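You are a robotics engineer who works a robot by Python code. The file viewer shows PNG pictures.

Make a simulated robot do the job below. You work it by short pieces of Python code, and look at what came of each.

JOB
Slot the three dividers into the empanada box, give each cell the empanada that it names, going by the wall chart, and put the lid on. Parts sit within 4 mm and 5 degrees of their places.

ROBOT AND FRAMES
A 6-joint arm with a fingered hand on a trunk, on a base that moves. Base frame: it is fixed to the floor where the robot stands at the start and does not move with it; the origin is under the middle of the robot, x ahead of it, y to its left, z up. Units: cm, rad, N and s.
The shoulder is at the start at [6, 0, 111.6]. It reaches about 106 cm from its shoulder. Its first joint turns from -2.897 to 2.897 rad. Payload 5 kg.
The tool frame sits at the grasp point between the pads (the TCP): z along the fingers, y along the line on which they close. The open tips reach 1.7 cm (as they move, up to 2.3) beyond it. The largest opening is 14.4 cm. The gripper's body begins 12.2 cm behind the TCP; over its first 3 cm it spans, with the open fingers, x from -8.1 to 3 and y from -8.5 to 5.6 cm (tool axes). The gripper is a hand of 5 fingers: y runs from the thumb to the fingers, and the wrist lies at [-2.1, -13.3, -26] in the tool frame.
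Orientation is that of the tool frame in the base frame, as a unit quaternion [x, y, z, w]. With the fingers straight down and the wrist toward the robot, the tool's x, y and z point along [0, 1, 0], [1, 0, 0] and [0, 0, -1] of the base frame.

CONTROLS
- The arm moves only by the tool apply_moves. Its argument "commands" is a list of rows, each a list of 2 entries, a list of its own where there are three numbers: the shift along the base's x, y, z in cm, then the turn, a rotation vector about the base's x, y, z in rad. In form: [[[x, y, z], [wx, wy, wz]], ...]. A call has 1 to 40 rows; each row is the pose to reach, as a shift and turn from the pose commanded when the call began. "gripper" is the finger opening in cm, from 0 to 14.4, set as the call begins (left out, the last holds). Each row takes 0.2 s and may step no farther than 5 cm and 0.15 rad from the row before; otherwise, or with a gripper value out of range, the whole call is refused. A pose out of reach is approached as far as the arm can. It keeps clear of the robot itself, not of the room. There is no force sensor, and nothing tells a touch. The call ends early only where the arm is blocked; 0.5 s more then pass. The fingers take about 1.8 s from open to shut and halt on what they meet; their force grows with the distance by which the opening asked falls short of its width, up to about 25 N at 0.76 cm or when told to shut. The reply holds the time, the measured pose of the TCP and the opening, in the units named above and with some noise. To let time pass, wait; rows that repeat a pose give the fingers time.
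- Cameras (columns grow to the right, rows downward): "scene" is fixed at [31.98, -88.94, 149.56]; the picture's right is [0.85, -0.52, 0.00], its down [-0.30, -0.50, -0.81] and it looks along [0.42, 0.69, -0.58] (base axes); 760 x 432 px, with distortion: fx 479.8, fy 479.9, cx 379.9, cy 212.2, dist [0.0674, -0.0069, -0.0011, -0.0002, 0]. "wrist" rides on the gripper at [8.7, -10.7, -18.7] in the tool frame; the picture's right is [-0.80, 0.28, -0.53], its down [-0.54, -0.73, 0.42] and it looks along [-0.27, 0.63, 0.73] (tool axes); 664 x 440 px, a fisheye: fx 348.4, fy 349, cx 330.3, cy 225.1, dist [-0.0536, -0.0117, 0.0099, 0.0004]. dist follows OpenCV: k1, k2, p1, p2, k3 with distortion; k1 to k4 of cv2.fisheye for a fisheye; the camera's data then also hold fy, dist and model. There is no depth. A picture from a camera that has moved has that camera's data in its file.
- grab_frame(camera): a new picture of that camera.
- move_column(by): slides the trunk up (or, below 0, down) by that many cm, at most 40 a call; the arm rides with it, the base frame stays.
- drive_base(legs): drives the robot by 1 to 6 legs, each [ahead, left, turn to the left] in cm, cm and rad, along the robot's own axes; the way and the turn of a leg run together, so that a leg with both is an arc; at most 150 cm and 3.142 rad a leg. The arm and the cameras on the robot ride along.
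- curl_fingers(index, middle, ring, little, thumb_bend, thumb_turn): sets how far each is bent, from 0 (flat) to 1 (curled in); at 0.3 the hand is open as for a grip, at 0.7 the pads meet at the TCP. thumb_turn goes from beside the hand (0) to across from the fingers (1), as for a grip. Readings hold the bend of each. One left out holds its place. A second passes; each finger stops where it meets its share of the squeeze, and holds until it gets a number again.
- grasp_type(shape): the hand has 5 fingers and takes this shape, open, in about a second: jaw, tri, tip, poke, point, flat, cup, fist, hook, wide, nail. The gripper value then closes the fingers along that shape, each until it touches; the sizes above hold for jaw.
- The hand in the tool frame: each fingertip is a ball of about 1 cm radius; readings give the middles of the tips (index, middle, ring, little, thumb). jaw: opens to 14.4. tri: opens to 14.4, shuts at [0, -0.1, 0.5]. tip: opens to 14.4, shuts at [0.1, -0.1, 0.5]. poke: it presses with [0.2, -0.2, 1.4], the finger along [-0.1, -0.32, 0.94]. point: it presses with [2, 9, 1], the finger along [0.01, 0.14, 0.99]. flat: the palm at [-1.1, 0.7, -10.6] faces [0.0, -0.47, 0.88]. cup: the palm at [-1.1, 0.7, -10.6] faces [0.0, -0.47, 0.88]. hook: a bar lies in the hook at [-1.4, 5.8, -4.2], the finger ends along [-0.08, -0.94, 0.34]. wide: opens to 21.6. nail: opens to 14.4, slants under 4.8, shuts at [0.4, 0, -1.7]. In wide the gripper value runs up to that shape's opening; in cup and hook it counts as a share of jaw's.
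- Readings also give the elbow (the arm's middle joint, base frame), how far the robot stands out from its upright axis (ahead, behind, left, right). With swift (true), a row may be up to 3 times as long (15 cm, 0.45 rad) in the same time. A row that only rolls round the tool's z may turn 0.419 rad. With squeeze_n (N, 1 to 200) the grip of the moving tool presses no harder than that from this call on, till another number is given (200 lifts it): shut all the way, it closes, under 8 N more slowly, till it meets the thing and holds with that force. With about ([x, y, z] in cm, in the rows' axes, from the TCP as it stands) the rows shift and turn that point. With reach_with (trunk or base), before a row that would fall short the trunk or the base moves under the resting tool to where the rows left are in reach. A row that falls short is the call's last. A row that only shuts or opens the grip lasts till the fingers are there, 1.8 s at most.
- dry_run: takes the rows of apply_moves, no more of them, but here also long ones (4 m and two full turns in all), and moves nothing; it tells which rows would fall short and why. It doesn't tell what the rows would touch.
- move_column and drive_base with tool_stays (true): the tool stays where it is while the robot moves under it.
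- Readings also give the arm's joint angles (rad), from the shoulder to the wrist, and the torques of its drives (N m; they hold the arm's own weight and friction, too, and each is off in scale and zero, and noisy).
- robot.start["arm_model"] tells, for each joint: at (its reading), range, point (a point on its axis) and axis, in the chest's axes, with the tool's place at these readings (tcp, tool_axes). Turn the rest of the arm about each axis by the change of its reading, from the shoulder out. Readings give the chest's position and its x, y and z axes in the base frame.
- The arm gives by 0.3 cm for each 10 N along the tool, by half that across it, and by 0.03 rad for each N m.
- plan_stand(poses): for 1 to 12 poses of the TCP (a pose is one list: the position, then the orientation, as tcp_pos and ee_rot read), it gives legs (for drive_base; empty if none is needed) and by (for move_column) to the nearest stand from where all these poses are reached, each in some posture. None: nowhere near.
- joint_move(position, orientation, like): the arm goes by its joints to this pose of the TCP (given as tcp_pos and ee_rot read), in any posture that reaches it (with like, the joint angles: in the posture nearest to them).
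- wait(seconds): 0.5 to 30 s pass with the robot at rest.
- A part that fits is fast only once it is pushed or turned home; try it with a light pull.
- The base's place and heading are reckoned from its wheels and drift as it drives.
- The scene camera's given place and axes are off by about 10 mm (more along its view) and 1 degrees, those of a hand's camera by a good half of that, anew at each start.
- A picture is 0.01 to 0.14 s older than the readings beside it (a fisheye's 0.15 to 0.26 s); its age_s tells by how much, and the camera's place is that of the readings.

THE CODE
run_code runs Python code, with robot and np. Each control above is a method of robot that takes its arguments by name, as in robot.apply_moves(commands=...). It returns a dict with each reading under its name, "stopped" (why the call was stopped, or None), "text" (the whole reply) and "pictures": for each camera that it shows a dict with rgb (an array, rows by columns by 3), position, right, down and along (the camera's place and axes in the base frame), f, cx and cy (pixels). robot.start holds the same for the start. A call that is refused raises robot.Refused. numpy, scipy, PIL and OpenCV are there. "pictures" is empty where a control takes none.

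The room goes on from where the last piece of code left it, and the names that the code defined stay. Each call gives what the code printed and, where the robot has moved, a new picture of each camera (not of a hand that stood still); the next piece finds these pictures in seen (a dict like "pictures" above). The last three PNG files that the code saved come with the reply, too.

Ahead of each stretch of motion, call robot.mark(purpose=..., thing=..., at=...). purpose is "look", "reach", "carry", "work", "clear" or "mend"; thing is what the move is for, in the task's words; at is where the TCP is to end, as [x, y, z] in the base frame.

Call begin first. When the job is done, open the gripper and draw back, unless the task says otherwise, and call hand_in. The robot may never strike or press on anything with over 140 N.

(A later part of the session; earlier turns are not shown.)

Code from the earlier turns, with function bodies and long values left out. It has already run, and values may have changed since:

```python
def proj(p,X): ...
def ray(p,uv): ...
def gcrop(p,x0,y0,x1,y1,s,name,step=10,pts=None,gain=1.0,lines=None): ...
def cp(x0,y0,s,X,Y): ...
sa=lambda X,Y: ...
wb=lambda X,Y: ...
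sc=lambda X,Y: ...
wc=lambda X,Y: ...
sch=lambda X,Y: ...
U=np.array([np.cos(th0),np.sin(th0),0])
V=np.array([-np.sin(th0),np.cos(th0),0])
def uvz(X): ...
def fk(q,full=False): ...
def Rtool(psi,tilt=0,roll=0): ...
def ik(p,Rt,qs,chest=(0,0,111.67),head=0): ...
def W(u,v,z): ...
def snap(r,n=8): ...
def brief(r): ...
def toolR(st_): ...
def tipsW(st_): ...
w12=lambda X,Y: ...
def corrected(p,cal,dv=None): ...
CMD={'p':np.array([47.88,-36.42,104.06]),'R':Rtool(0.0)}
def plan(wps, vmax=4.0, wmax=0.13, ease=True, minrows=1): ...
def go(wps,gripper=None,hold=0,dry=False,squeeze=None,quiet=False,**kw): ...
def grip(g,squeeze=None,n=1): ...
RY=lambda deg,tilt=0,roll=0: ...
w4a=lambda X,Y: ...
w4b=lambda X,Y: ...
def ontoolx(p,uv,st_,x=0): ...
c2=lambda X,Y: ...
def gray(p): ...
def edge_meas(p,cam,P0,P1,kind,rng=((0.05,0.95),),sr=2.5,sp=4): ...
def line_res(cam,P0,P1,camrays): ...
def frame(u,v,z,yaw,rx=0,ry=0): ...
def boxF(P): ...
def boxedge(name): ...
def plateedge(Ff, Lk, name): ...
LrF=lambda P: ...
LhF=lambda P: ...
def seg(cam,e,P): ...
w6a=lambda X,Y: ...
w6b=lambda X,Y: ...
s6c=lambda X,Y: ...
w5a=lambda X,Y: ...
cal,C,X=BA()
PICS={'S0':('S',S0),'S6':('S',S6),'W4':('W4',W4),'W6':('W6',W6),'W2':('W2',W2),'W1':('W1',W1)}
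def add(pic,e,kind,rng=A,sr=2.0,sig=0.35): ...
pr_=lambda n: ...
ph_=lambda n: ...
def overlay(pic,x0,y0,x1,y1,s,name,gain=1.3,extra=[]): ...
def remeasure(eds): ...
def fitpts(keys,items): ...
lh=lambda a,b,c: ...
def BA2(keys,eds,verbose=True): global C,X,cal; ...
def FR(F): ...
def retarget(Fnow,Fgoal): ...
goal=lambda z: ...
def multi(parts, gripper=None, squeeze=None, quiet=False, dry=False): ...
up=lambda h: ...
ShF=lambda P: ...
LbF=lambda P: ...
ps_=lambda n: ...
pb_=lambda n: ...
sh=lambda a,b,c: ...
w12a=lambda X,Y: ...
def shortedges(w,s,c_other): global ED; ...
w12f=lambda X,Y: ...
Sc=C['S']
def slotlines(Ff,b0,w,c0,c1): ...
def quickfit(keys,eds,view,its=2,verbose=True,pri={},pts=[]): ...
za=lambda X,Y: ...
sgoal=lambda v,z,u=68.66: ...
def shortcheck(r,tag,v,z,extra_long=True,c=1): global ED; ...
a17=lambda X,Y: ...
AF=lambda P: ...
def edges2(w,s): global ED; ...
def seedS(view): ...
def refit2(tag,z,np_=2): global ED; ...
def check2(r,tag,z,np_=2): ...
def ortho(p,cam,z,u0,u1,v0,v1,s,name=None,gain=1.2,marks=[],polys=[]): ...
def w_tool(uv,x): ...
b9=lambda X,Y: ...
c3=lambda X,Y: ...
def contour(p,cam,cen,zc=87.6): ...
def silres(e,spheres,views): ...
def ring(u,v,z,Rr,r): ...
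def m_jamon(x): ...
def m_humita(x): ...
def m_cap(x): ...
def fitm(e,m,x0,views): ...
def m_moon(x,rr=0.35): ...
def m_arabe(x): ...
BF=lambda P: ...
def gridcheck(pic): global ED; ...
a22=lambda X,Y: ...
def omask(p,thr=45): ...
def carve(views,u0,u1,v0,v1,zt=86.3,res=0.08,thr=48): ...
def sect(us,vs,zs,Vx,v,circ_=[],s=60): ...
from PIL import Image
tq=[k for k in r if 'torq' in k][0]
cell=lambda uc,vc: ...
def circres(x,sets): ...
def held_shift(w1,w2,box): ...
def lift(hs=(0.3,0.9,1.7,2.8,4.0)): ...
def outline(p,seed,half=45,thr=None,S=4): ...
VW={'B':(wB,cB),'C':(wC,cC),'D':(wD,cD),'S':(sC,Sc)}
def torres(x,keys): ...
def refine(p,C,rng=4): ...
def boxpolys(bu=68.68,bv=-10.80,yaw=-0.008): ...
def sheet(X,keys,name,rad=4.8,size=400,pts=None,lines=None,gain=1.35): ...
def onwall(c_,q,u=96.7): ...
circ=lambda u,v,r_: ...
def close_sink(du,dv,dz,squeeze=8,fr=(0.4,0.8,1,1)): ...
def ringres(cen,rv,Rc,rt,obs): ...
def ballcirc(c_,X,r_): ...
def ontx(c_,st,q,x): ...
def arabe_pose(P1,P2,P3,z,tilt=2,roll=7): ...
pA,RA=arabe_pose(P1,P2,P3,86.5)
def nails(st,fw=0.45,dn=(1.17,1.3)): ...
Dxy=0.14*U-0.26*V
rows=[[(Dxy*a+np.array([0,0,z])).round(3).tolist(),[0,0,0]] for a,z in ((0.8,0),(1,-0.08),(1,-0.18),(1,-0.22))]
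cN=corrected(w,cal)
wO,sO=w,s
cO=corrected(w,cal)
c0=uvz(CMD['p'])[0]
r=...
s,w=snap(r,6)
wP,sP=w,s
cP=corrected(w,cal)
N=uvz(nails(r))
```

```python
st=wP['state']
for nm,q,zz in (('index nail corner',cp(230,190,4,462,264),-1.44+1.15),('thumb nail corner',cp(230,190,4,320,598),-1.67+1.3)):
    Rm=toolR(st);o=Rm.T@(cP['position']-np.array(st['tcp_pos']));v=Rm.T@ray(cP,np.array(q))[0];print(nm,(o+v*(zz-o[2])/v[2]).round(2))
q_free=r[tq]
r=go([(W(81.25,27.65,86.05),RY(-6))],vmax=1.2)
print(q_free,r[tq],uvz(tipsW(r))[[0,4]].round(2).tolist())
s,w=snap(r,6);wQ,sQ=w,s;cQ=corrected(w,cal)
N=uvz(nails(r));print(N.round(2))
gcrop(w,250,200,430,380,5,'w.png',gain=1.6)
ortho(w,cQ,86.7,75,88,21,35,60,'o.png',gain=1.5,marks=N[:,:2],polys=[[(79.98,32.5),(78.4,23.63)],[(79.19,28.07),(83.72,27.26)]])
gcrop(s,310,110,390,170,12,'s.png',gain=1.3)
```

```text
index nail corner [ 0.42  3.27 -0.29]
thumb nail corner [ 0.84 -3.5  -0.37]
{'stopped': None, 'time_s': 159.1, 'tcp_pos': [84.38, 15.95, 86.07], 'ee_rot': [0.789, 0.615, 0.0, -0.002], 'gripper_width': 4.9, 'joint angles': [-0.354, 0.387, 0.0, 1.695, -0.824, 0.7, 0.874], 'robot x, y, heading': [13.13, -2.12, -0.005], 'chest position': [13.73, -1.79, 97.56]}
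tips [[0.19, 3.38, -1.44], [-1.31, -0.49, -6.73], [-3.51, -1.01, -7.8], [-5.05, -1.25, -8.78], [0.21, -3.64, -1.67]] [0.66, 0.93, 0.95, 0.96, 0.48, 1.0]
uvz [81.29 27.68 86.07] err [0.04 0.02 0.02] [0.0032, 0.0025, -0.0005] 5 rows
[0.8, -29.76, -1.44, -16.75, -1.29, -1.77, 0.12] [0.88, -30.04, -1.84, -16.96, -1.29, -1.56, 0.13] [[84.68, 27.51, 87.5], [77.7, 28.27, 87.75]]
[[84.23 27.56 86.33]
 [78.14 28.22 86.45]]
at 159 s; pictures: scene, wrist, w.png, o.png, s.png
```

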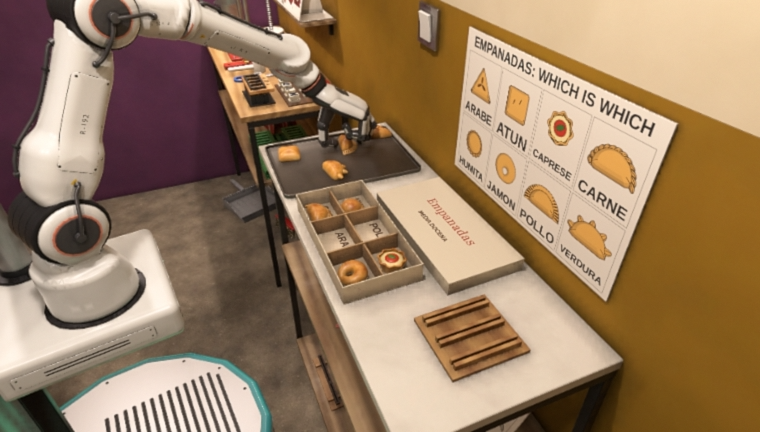

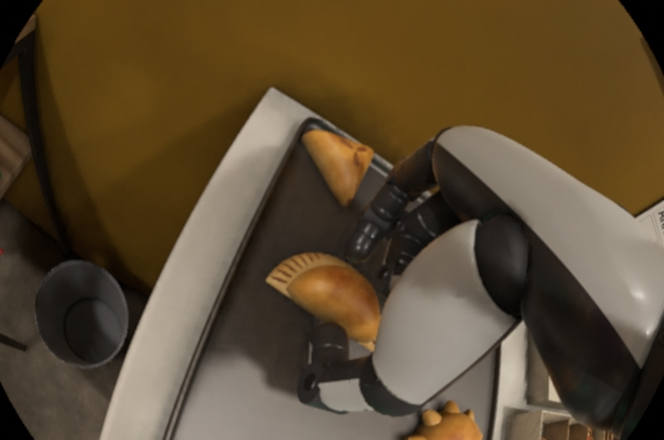

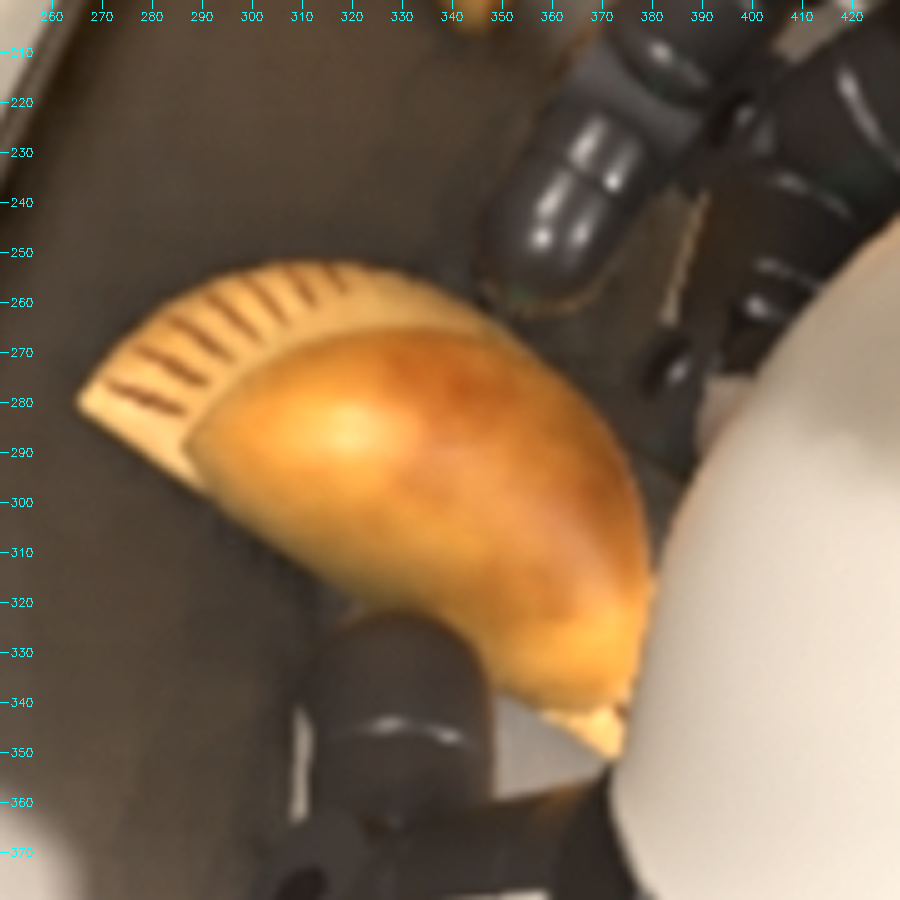

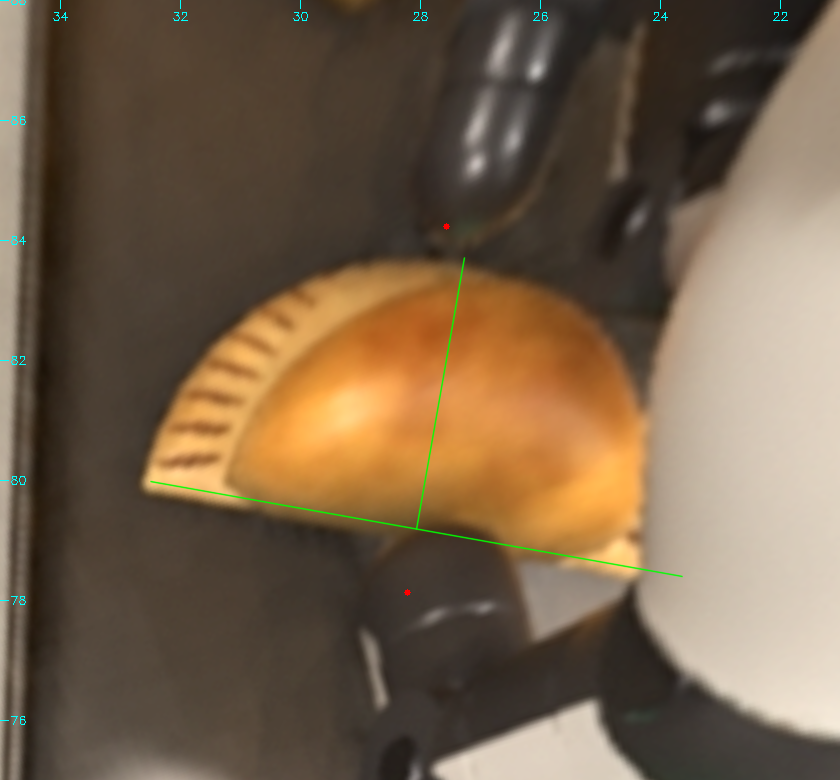

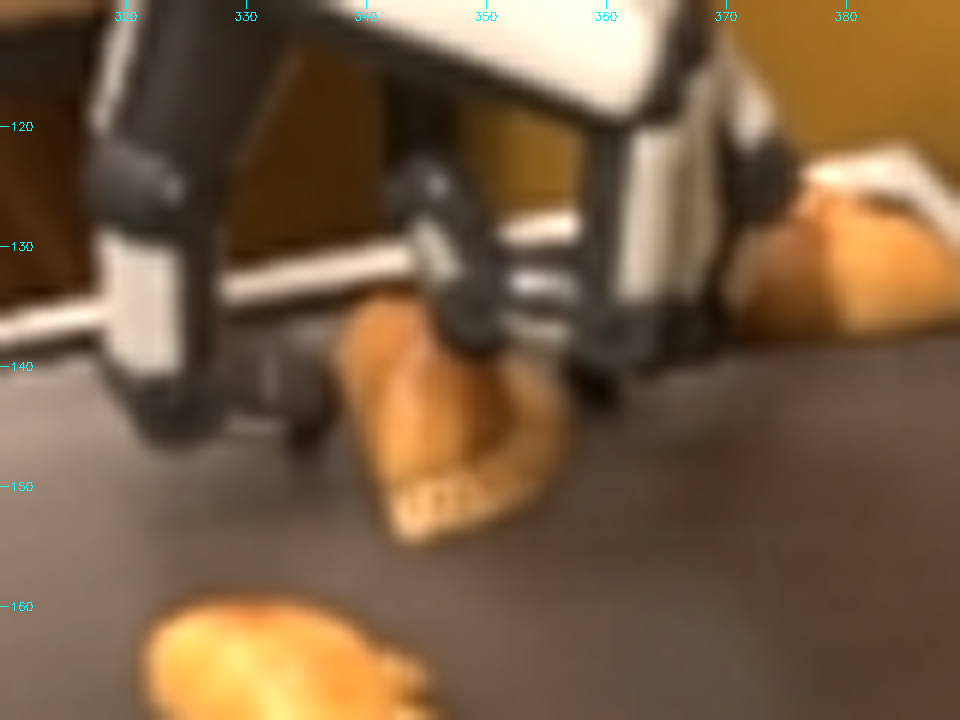

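```python
rows=[[[0,0,z],[0,0,0]] for z in (-0.15,-0.2,-0.2,-0.2)]
r=robot.apply_moves(commands=rows,gripper=2.9,squeeze_n=8);CMD['p']=CMD['p']+[0,0,-0.2]
brief(r);print(r[tq])
r=robot.wait(seconds=0.8);brief(r);print(uvz(np.array(r['tcp_pos'])),r[tq],uvz(tipsW(r))[[0,4]].round(2).tolist())
s,w=snap(r,6);wR,sR=w,s;cR=corrected(w,cal)
N=uvz(nails(r,0.15));print(N.round(2))
gcrop(w,250,200,430,380,5,'w.png',gain=1.6)
ortho(w,cR,86.7,75,88,21,35,60,'o.png',gain=1.5,marks=N[:,:2],polys=[[(79.98,32.5),(78.4,23.63)],[(79.19,28.07),(83.72,27.26)]])
gcrop(s,310,110,390,170,12,'s.png',gain=1.3)
```

```text
{'stopped': None, 'time_s': 160.4, 'tcp_pos': [84.36, 15.99, 85.8], 'ee_rot': [0.789, 0.615, 0.001, 0.0], 'gripper_width': 4.03, 'joint angles': [-0.356, 0.389, 0.0, 1.696, -0.829, 0.695, 0.885], 'robot x, y, heading': [13.13, -2.12, -0.005], 'chest position': [13.72, -1.79, 97.56]}
tips [[0.25, 3.15, -1.59], [-1.29, -0.48, -7.63], [-3.52, -0.98, -8.64], [-5.1, -0.97, -9.62], [0.27, -3.11, -1.79]] [0.7, 0.97, 0.99, 1.0, 0.48, 1.0]
[0.1, -29.43, -1.32, -14.64, -1.04, -1.23, 0.04]
{'stopped': None, 'time_s': 161.2, 'tcp_pos': [84.36, 15.99, 85.8], 'ee_rot': [0.789, 0.615, 0.001, 0.0], 'gripper_width': 4.02, 'joint angles': [-0.356, 0.389, 0.0, 1.696, -0.831, 0.695, 0.885], 'robot x, y, heading': [13.13, -2.12, -0.005], 'chest position': [13.72, -1.79, 97.56]}
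tips [[0.25, 3.15, -1.59], [-1.21, -0.39, -8.38], [-3.63, -0.68, -9.23], [-5.19, -0.77, -9.96], [0.27, -3.11, -1.79]] [0.7, 1.0, 1.0, 1.0, 0.48, 1.0]
[[81.27 27.72 85.8 ]] [0.66, -28.66, -1.44, -14.73, -0.96, -1.15, 0.01] [[84.42, 27.63, 87.39], [78.2, 28.31, 87.59]]
[[84.27 27.65 86.22]
 [78.35 28.3  86.29]]
at 161 s; pictures: scene, wrist, w.png, o.png, s.png
```

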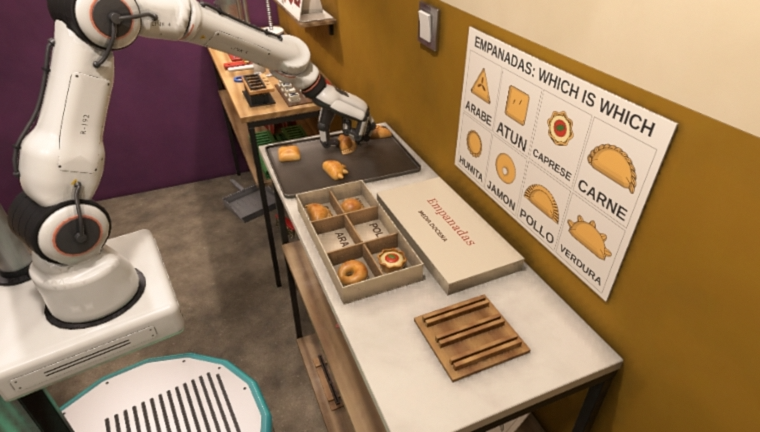

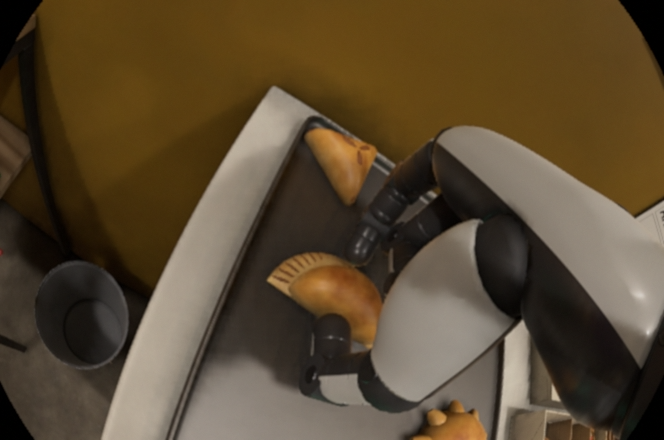

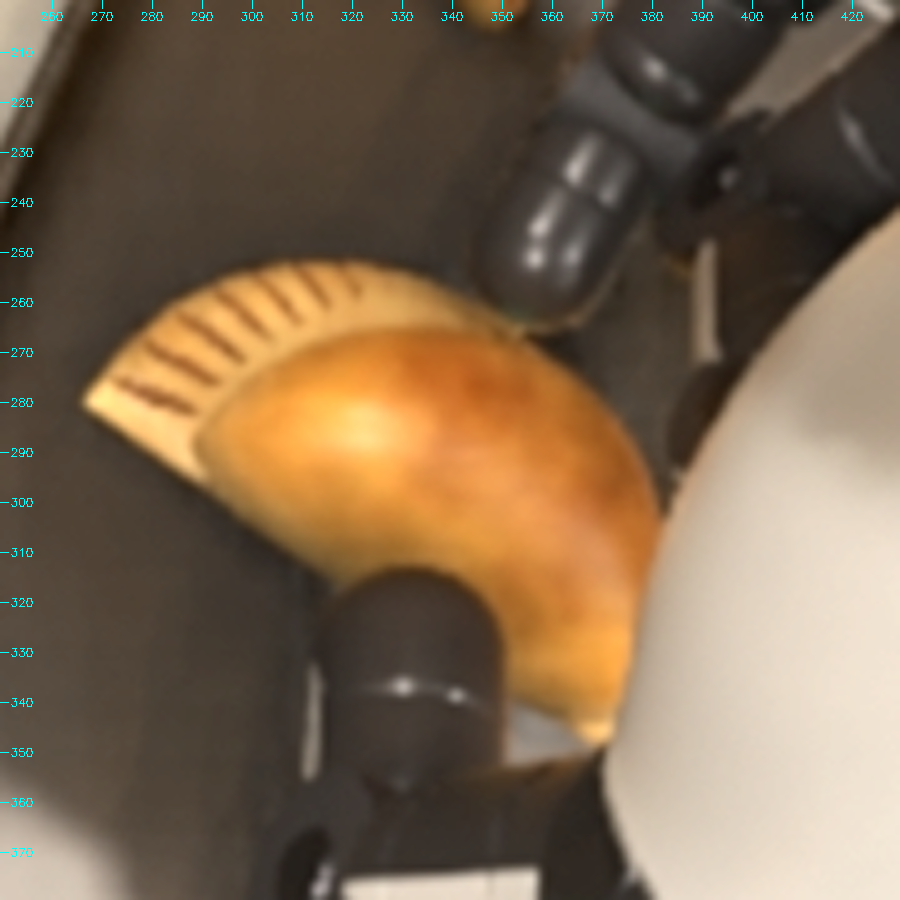

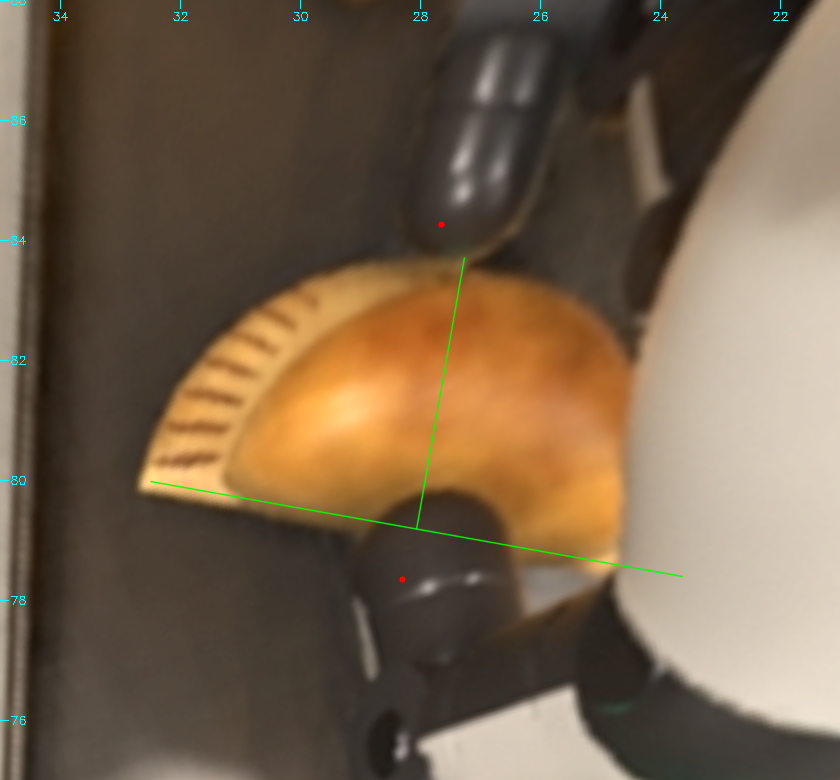

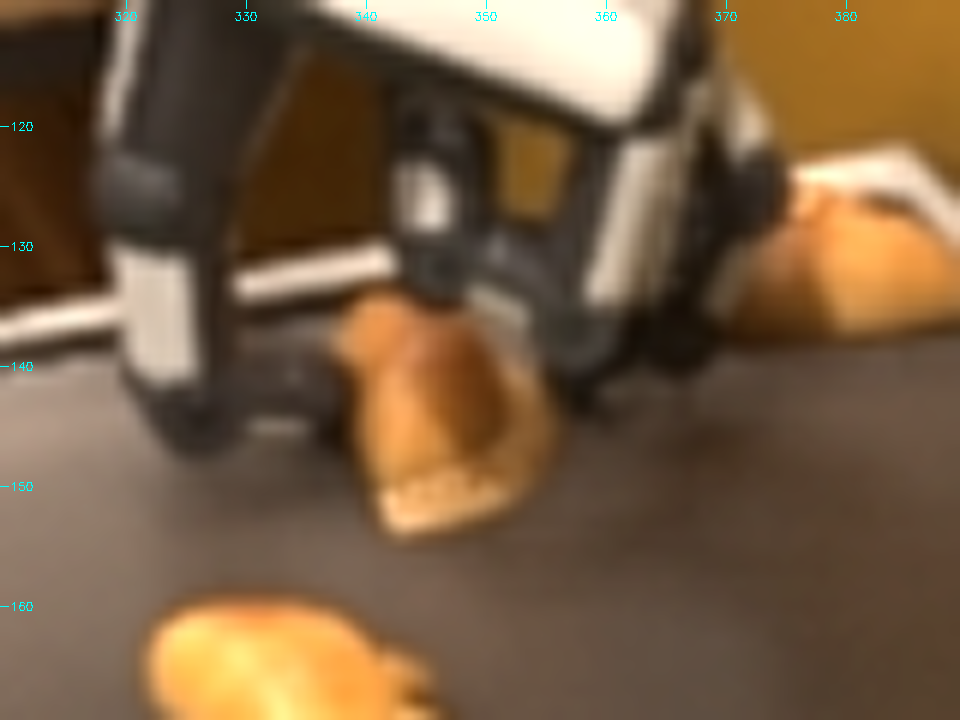

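```python
robot.mark(purpose='carry',thing='pollo empanada',at=[float(x) for x in W(72.4,-10.9,90.0)])
r=lift((0.15,0.3,0.6,1.2,2.0))
s,w=snap(r,6)
print(held_shift(wR,w,(262,245,380,335)),r[tq])
wS,sS=w,s;cS=corrected(w,cal)
gcrop(w,250,200,430,380,5,'w.png',gain=1.6)
gcrop(s,310,110,390,170,12,'s.png',gain=1.3)
```

```text
{'stopped': None, 'time_s': 162.7, 'tcp_pos': [84.39, 15.93, 87.97], 'ee_rot': [0.789, 0.614, 0.0, 0.0], 'gripper_width': 3.95, 'joint angles': [-0.354, 0.367, 0.0, 1.676, -0.801, 0.737, 0.826], 'robot x, y, heading': [13.12, -2.12, -0.005], 'chest position': [13.73, -1.79, 97.55]}
tips [[0.24, 3.08, -1.6], [-1.15, -0.31, -8.31], [-3.44, -0.65, -9.33], [-5.19, -0.77, -9.96], [0.27, -3.11, -1.79]] [0.7, 1.0, 1.0, 1.0, 0.48, 1.0]
(np.int64(-1), np.int64(1), 0.9797245860099792) [0.59, -29.8, -1.74, -17.01, -1.17, -1.53, 0.02]
at 163 s; pictures: scene, wrist, w.png, s.png
```

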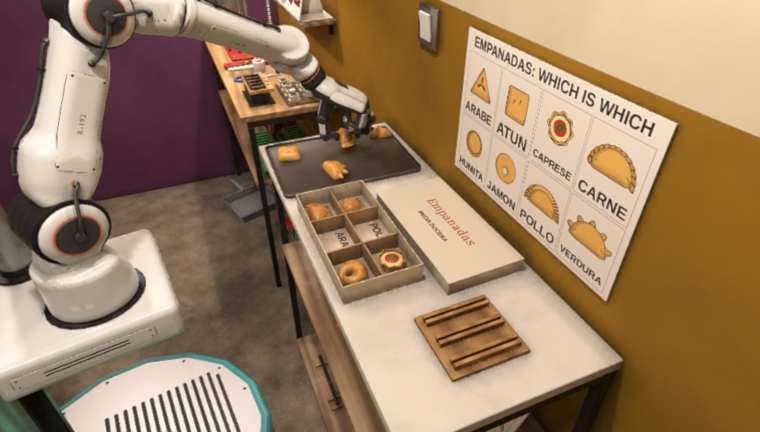

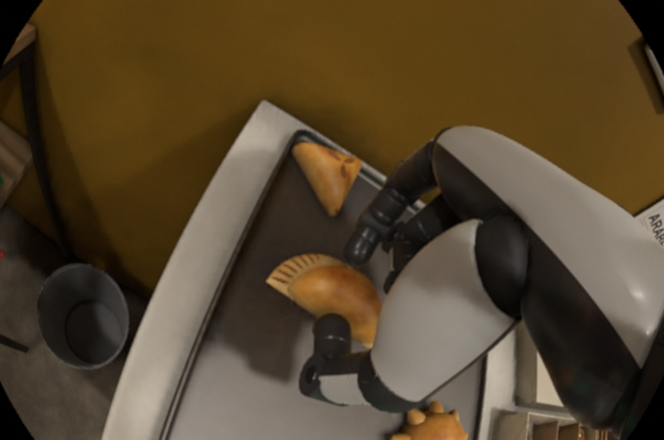

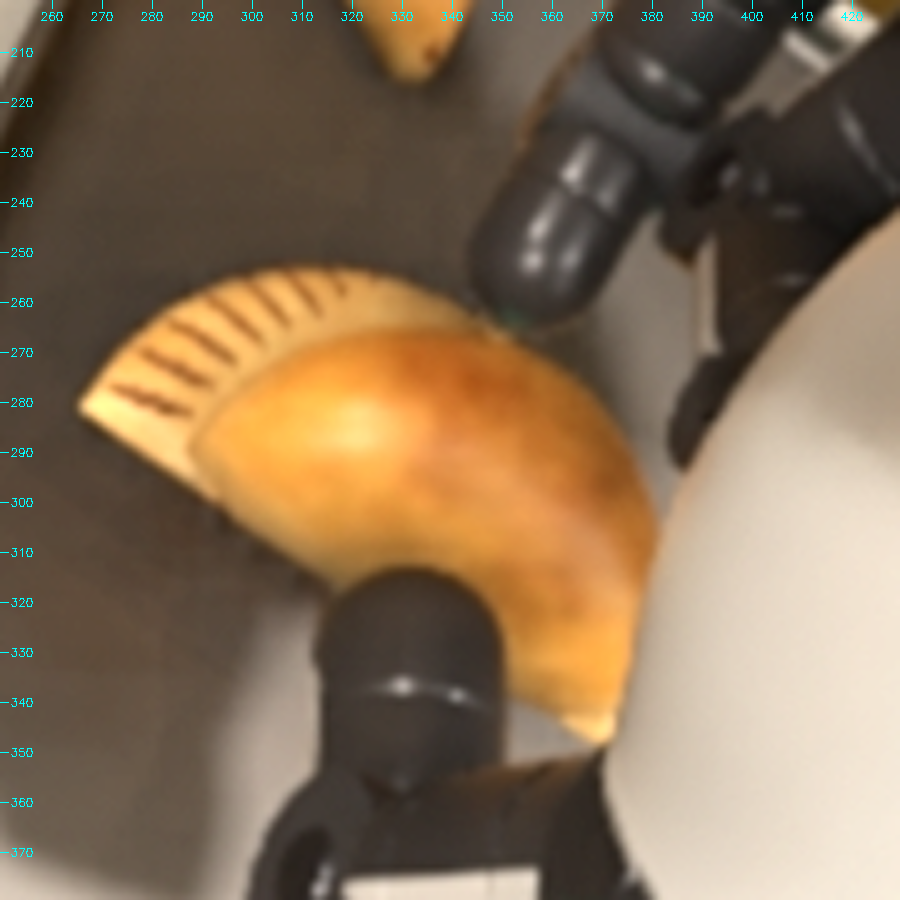

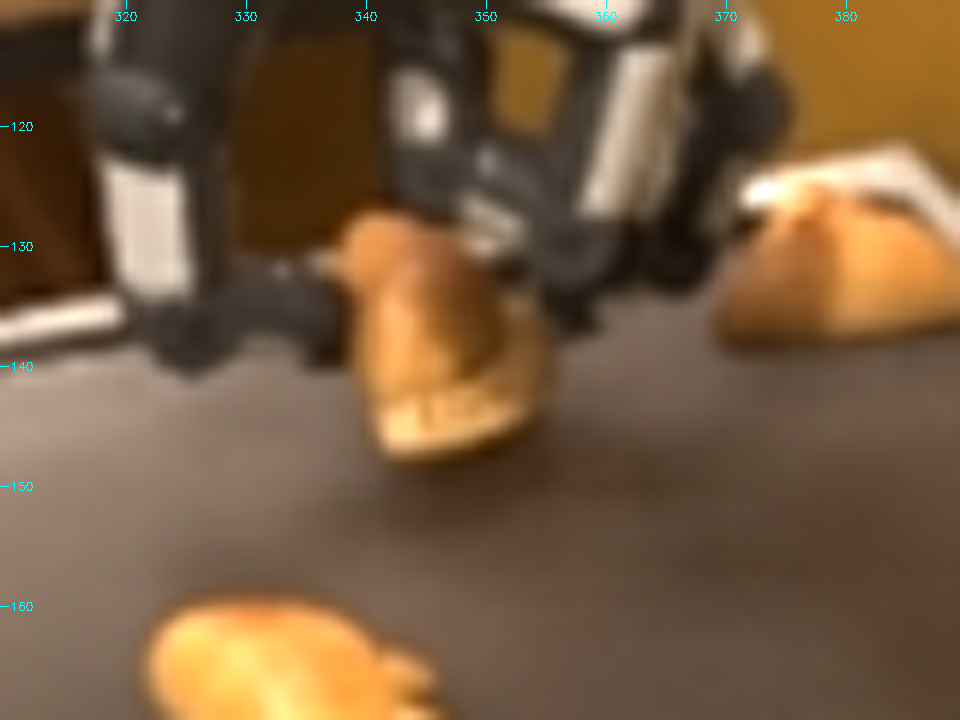

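```python
tgt=W(72.55,-10.8,90.0)
robot.mark(purpose='carry',thing='pollo empanada',at=[float(x) for x in tgt])
r=multi([([(W(81.0,26.6,90.6),RY(-6)),(W(80.0,21.5,92.2),RY(-4.5)),(W(73.3,-7,92.2),RY(3.3)),(W(72.6,-10.55,91.3),RY(3.8)),(tgt,RY(3.8))],dict(vmax=2.8))])
s,w=snap(r,8)
print(held_shift(wS,w,(262,245,380,335)),r[tq],uvz(tipsW(r))[[0,4]].round(2).tolist())
cw=corrected(w,cal);zt=r['tcp_pos'][2]
ims=[]
for p_,c_ in((w,cw),(s,Sc)):
    ims.append(np.hstack([ortho(p_,c_,z,66.5,78.5,-17.5,-3.5,40,None,gain=1.4,polys=[[(68.8,-5.79),(76.23,-5.81),(76.2,-15.5),(68.8,-15.61),(68.8,-5.79)]]) for z in (89.78,zt+0.85)]))
Image.fromarray(np.vstack(ims)).save('o.png')
gcrop(s,310,170,410,260,9,'s.png',gain=1.2)
```

```text
{'stopped': None, 'time_s': 167.0, 'tcp_pos': [70.4, -20.89, 90.08], 'ee_rot': [0.733, 0.68, -0.001, -0.001], 'gripper_width': 3.88, 'joint angles': [0.494, 0.023, 0.0, 2.059, 0.37, 0.599, -0.96], 'robot x, y, heading': [13.13, -2.12, -0.005], 'chest position': [13.53, -2.05, 97.58]}
tips [[0.24, 3.08, -1.6], [-1.15, -0.31, -8.31], [-3.44, -0.65, -9.33], [-5.19, -0.77, -9.96], [0.27, -3.11, -1.79]] [0.7, 1.0, 1.0, 1.0, 0.48, 1.0]
uvz [ 72.64 -10.76  90.08] err [0.1  0.02 0.08] [0.0001, 0.0028, 0.0001] 17 rows
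(np.int64(-1), np.int64(0), 0.9476768970489502) [0.92, -22.2, -1.88, -16.14, 0.97, -1.31, -0.02] [[75.7, -10.32, 91.67], [69.53, -10.7, 91.88]]
at 167 s; pictures: scene, wrist, o.png, s.png
```

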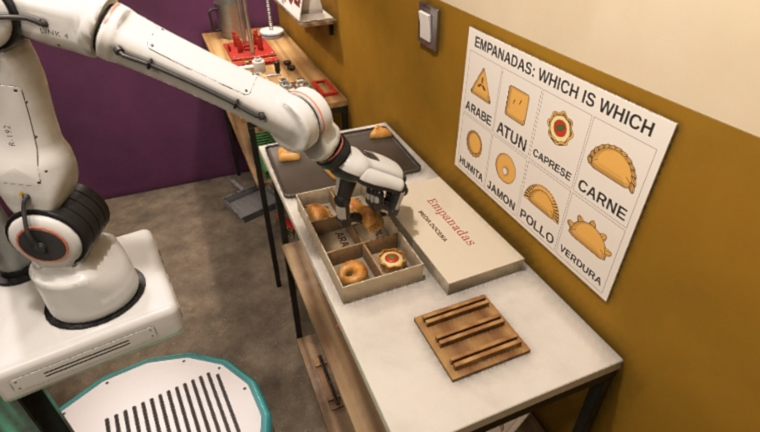

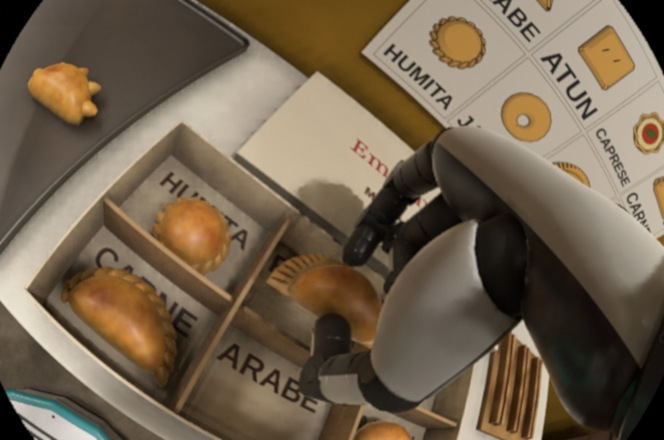

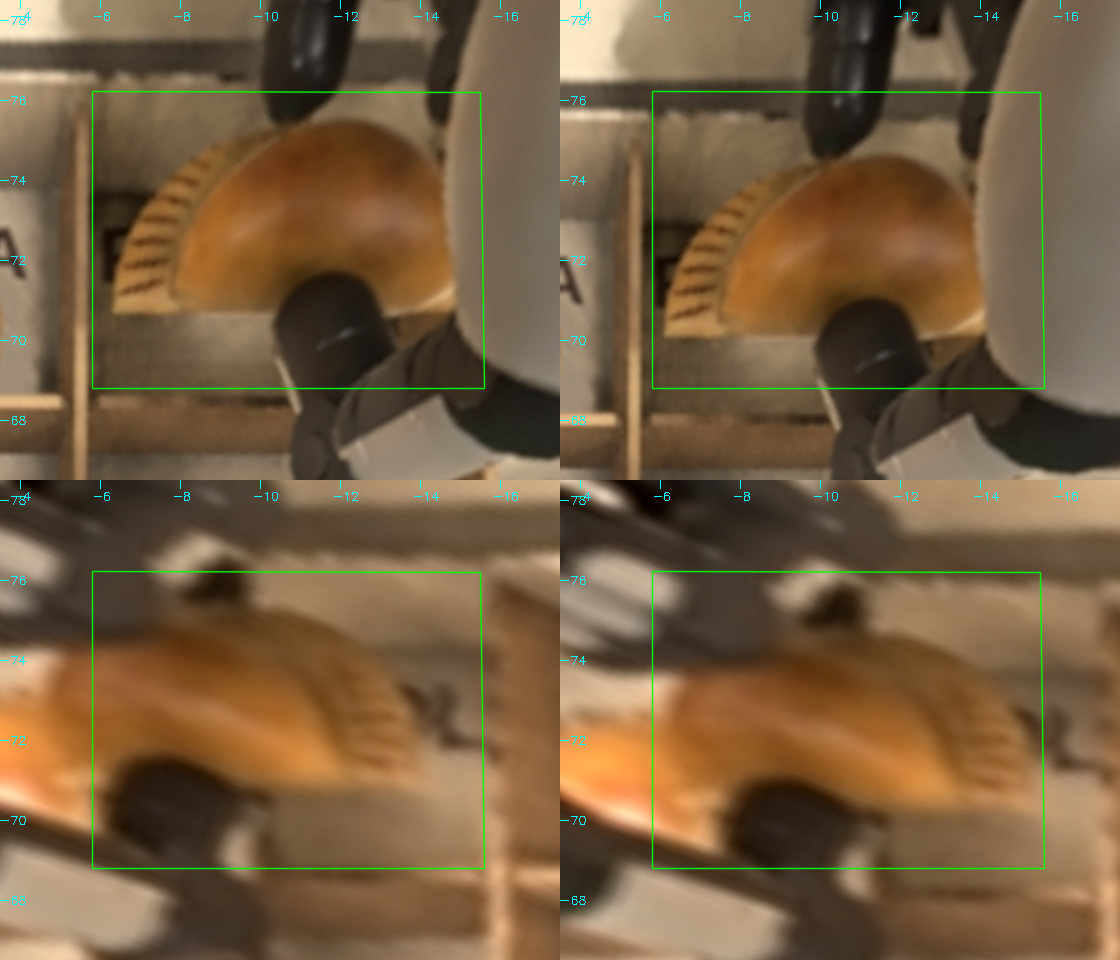

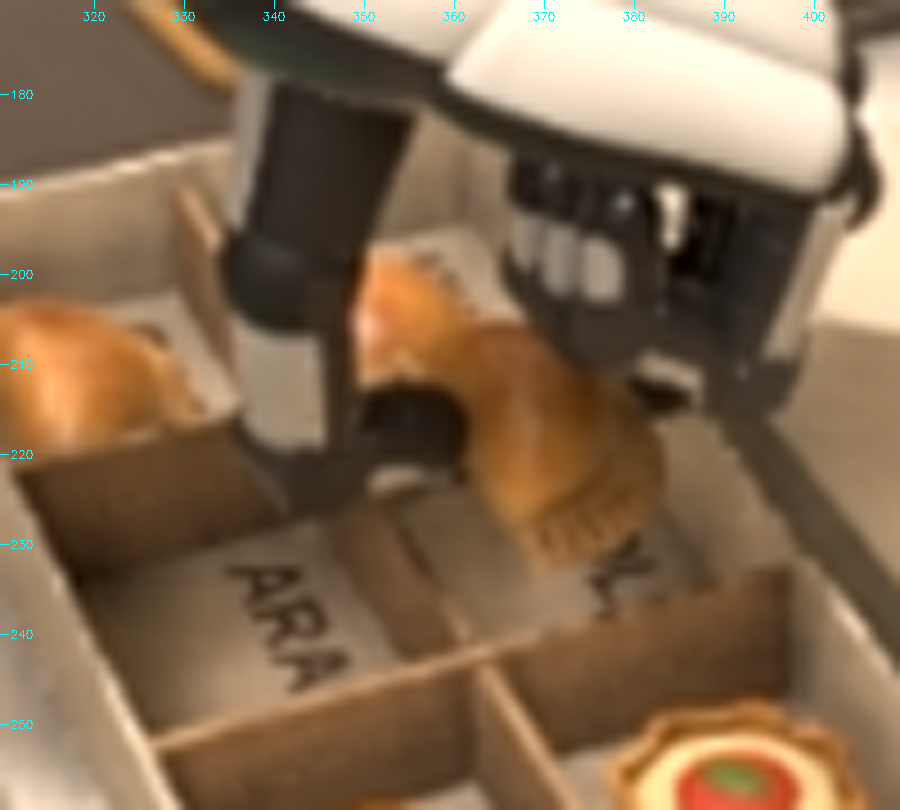

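```python
robot.mark(purpose='clear',thing='pollo empanada',at=[float(x) for x in W(72.55,-10.78,89.8)])
r=go([(W(72.55,-10.78,89.82),CMD['R'])],gripper=4.85,hold=2)
print(r[tq],uvz(tipsW(r))[[0,4]].round(2).tolist())
s,w=snap(r,4)
gcrop(w,220,180,430,420,4,'w.png',gain=1.5)
gcrop(s,310,170,410,260,9,'s.png',gain=1.2)
```

```text
{'stopped': None, 'time_s': 168.1, 'tcp_pos': [70.33, -20.81, 89.86], 'ee_rot': [0.733, 0.68, -0.001, -0.001], 'gripper_width': 4.88, 'joint angles': [0.492, 0.026, 0.0, 2.061, 0.375, 0.593, -0.96], 'robot x, y, heading': [13.13, -2.12, -0.005], 'chest position': [13.53, -2.05, 97.58]}
tips [[0.24, 3.39, -1.42], [-1.24, -0.55, -6.9], [-3.49, -1.07, -8.12], [-5.26, -1.2, -9.06], [0.25, -3.63, -1.67]] [0.66, 0.94, 0.96, 0.98, 0.48, 1.0]
uvz [ 72.56 -10.69  89.86] err [0.02 0.08 0.04] [0.0001, 0.0028, 0.0001] 3 rows
[0.64, -21.81, -1.38, -16.78, 0.9, -1.21, 0.09] [[75.93, -10.23, 91.27], [68.93, -10.68, 91.54]]
at 168 s; pictures: scene, wrist, w.png, s.png
```

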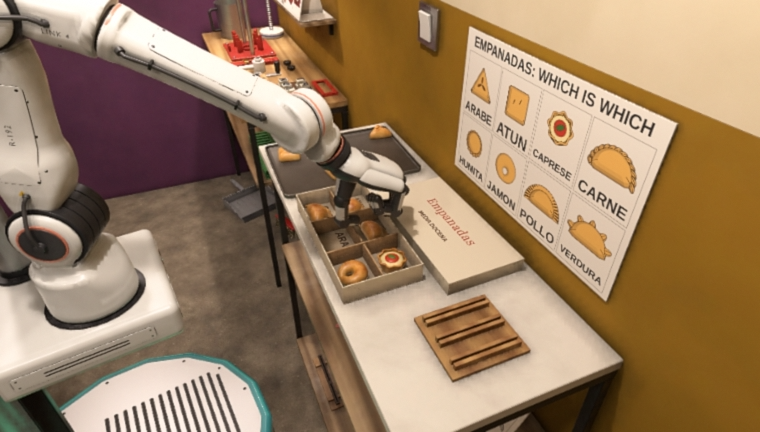

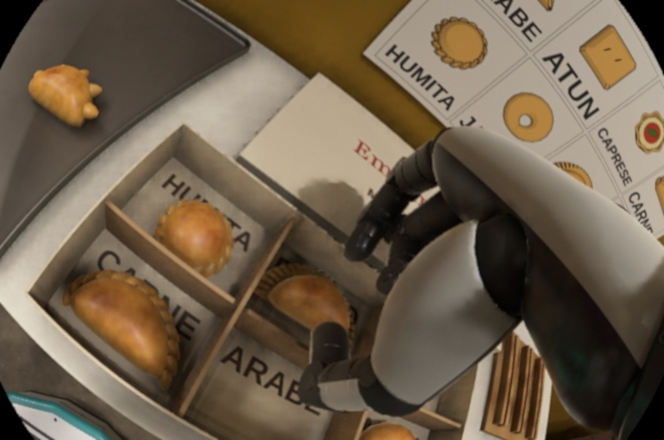

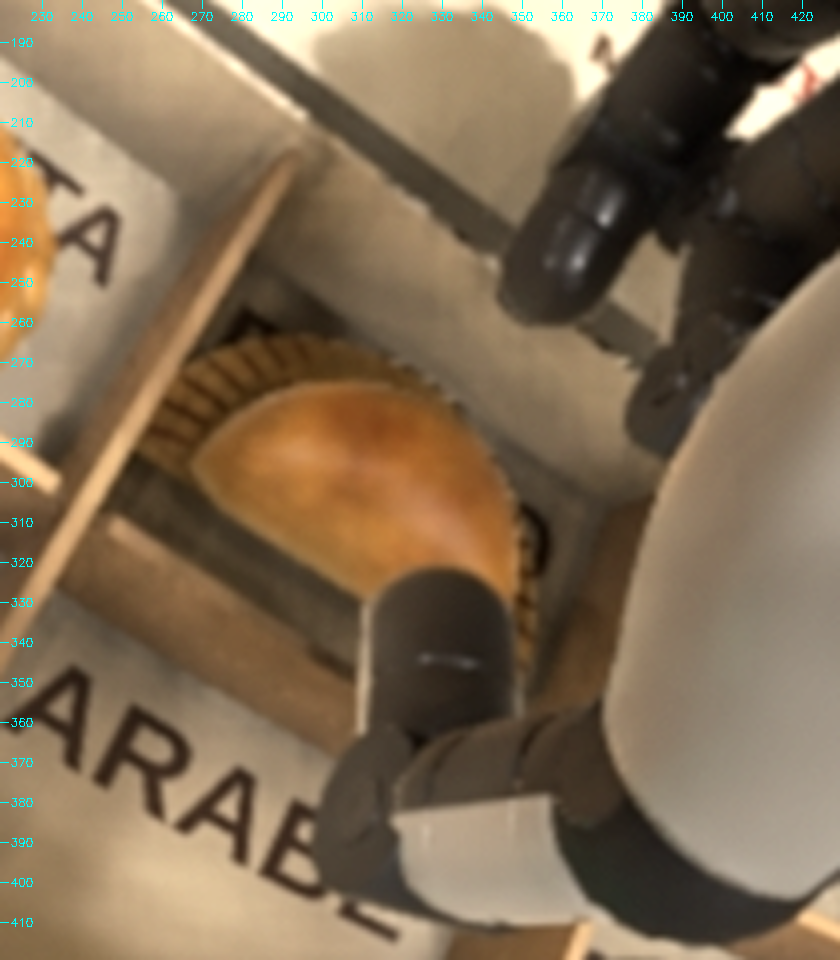

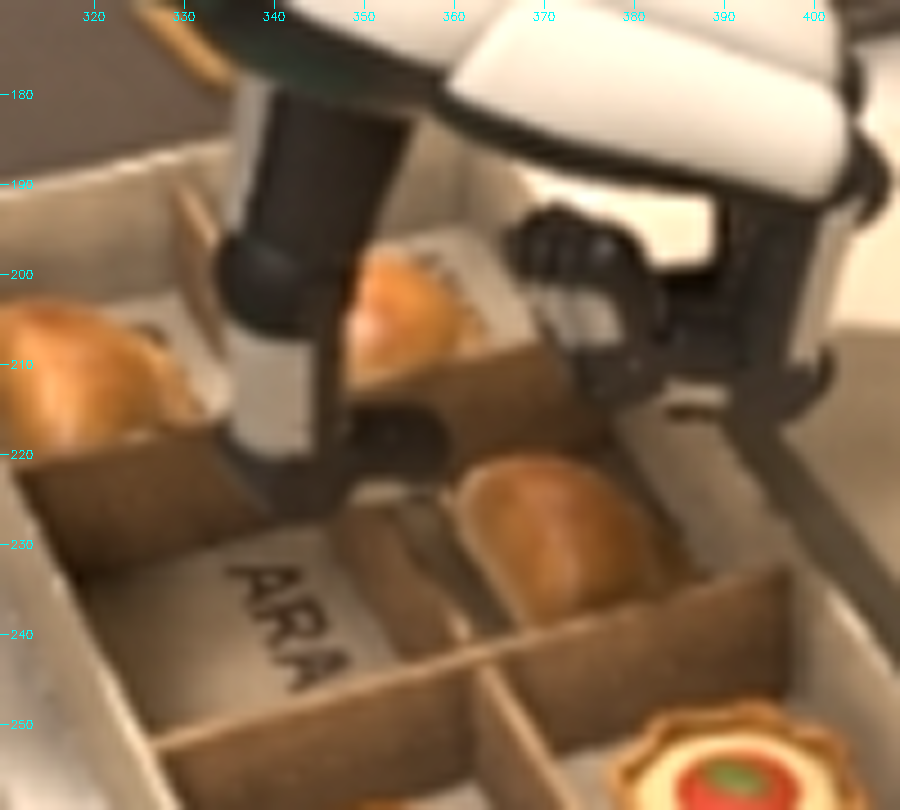

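```python
VW.update({'O':(wO,cO),'R':(wR,cR),'T':(wS,cS),'Z':(sP,Sc)})
sheet(W(91.5,29.9,87.3),'OPTZ','a.png',rad=5.5,size=560)
Image.fromarray(np.hstack([ortho(p_,c_,86.45,86,98,25,37,45,None,gain=1.6) for p_,c_ in ((wO,cO),(wP,cP))])).save('o.png')
for nm in ('L','O','P','I'):
    p_,c_=VW[nm];print(nm,uvz(c_['position'])[0].round(2))
```

```text
L [ 90.56  40.16 109.52]
O [ 90.71  39.93 105.87]
P [ 71.31  37.22 108.19]
I [ 91.32  30.75 108.1 ]
at 168 s; pictures: t.png, a.png, o.png
```

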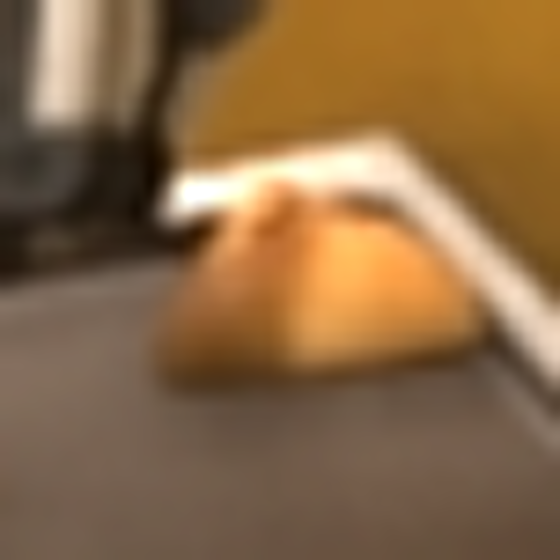

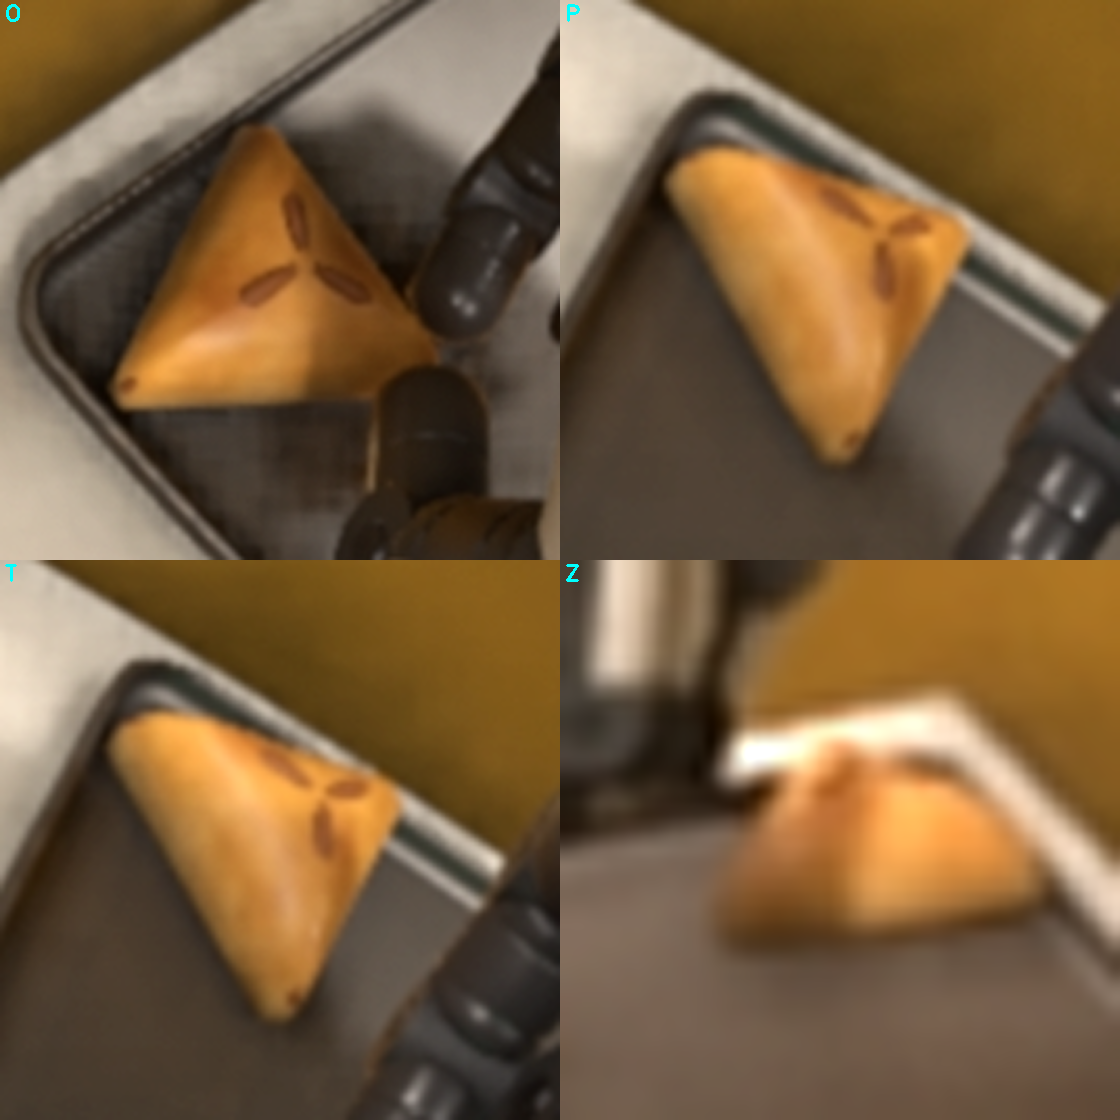

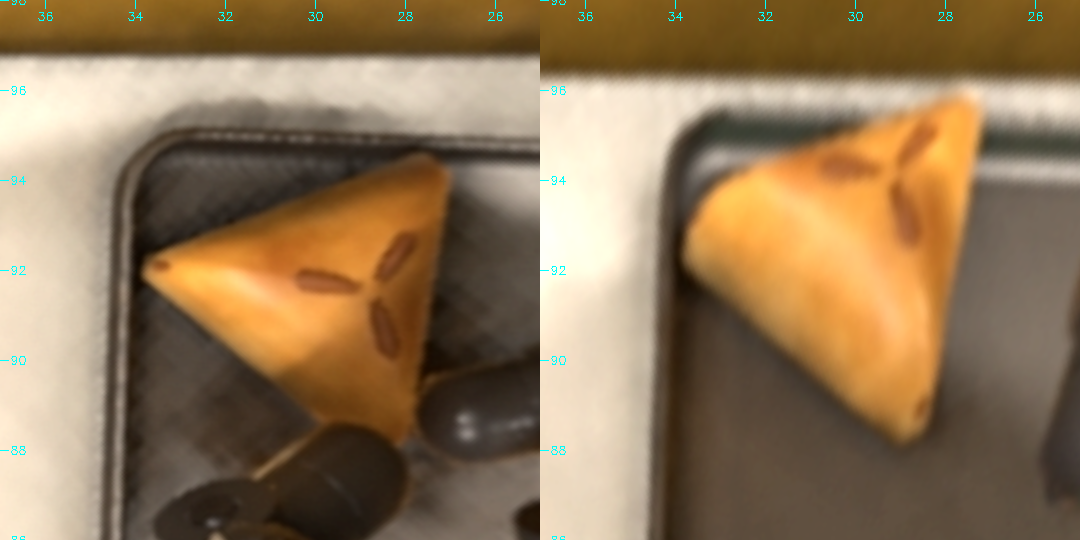

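```python
robot.mark(purpose='clear',thing='pollo empanada',at=[float(x) for x in W(73,-8.5,95)])
r=multi([([(W(72.55,-10.75,92.0),RY(3.8)),(W(73,-8.5,95),RY(6))],dict(vmax=2.8))],quiet=True)
robot.mark(purpose='mend',thing='arabe empanada',at=[float(x) for x in W(84.5,27.5,87)])
r=robot.curl_fingers(index=0.2,middle=0.2,thumb_turn=0.2,thumb_bend=0.3);brief(r)
s,w=snap(r,4)
gcrop(s,300,120,460,260,6,'s.png',gain=1.2,pts=proj(Sc,tipsW(r)))
PICS['g5']=('S',s);gridcheck('g5')
```

```text
{'stopped': None, 'time_s': 170.6, 'tcp_pos': [71.17, -18.75, 94.98], 'ee_rot': [0.721, 0.693, 0.002, 0.0], 'gripper_width': 6.47, 'joint angles': [0.449, -0.028, 0.0, 1.99, 0.243, 0.717, -0.873], 'robot x, y, heading': [13.13, -2.12, -0.005], 'chest position': [13.53, -2.04, 97.58]}
tips [[0.45, 4.19, -1.17], [-1.39, -0.32, -5.65], [-3.49, -1.01, -7.9], [-5.1, -1.06, -8.72], [0.79, -3.71, -0.61]] [0.58, 0.89, 0.95, 0.96, 0.42, 1.0]
{'bu': np.float64(68.673), 'bv': np.float64(-10.815), 'byaw': np.float64(-0.007), 'Av': np.float64(-5.647), 'Ayaw': np.float64(0.031), 'Az': np.float64(0.001), 'Bv': np.float64(-15.852), 'Byaw': np.float64(0.01), 'Bz': np.float64(-0.016), 'Lbu': np.float64(68.617), 'Lbyaw': np.float64(0.002)}
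at 171 s; pictures: scene, wrist, s.png
```

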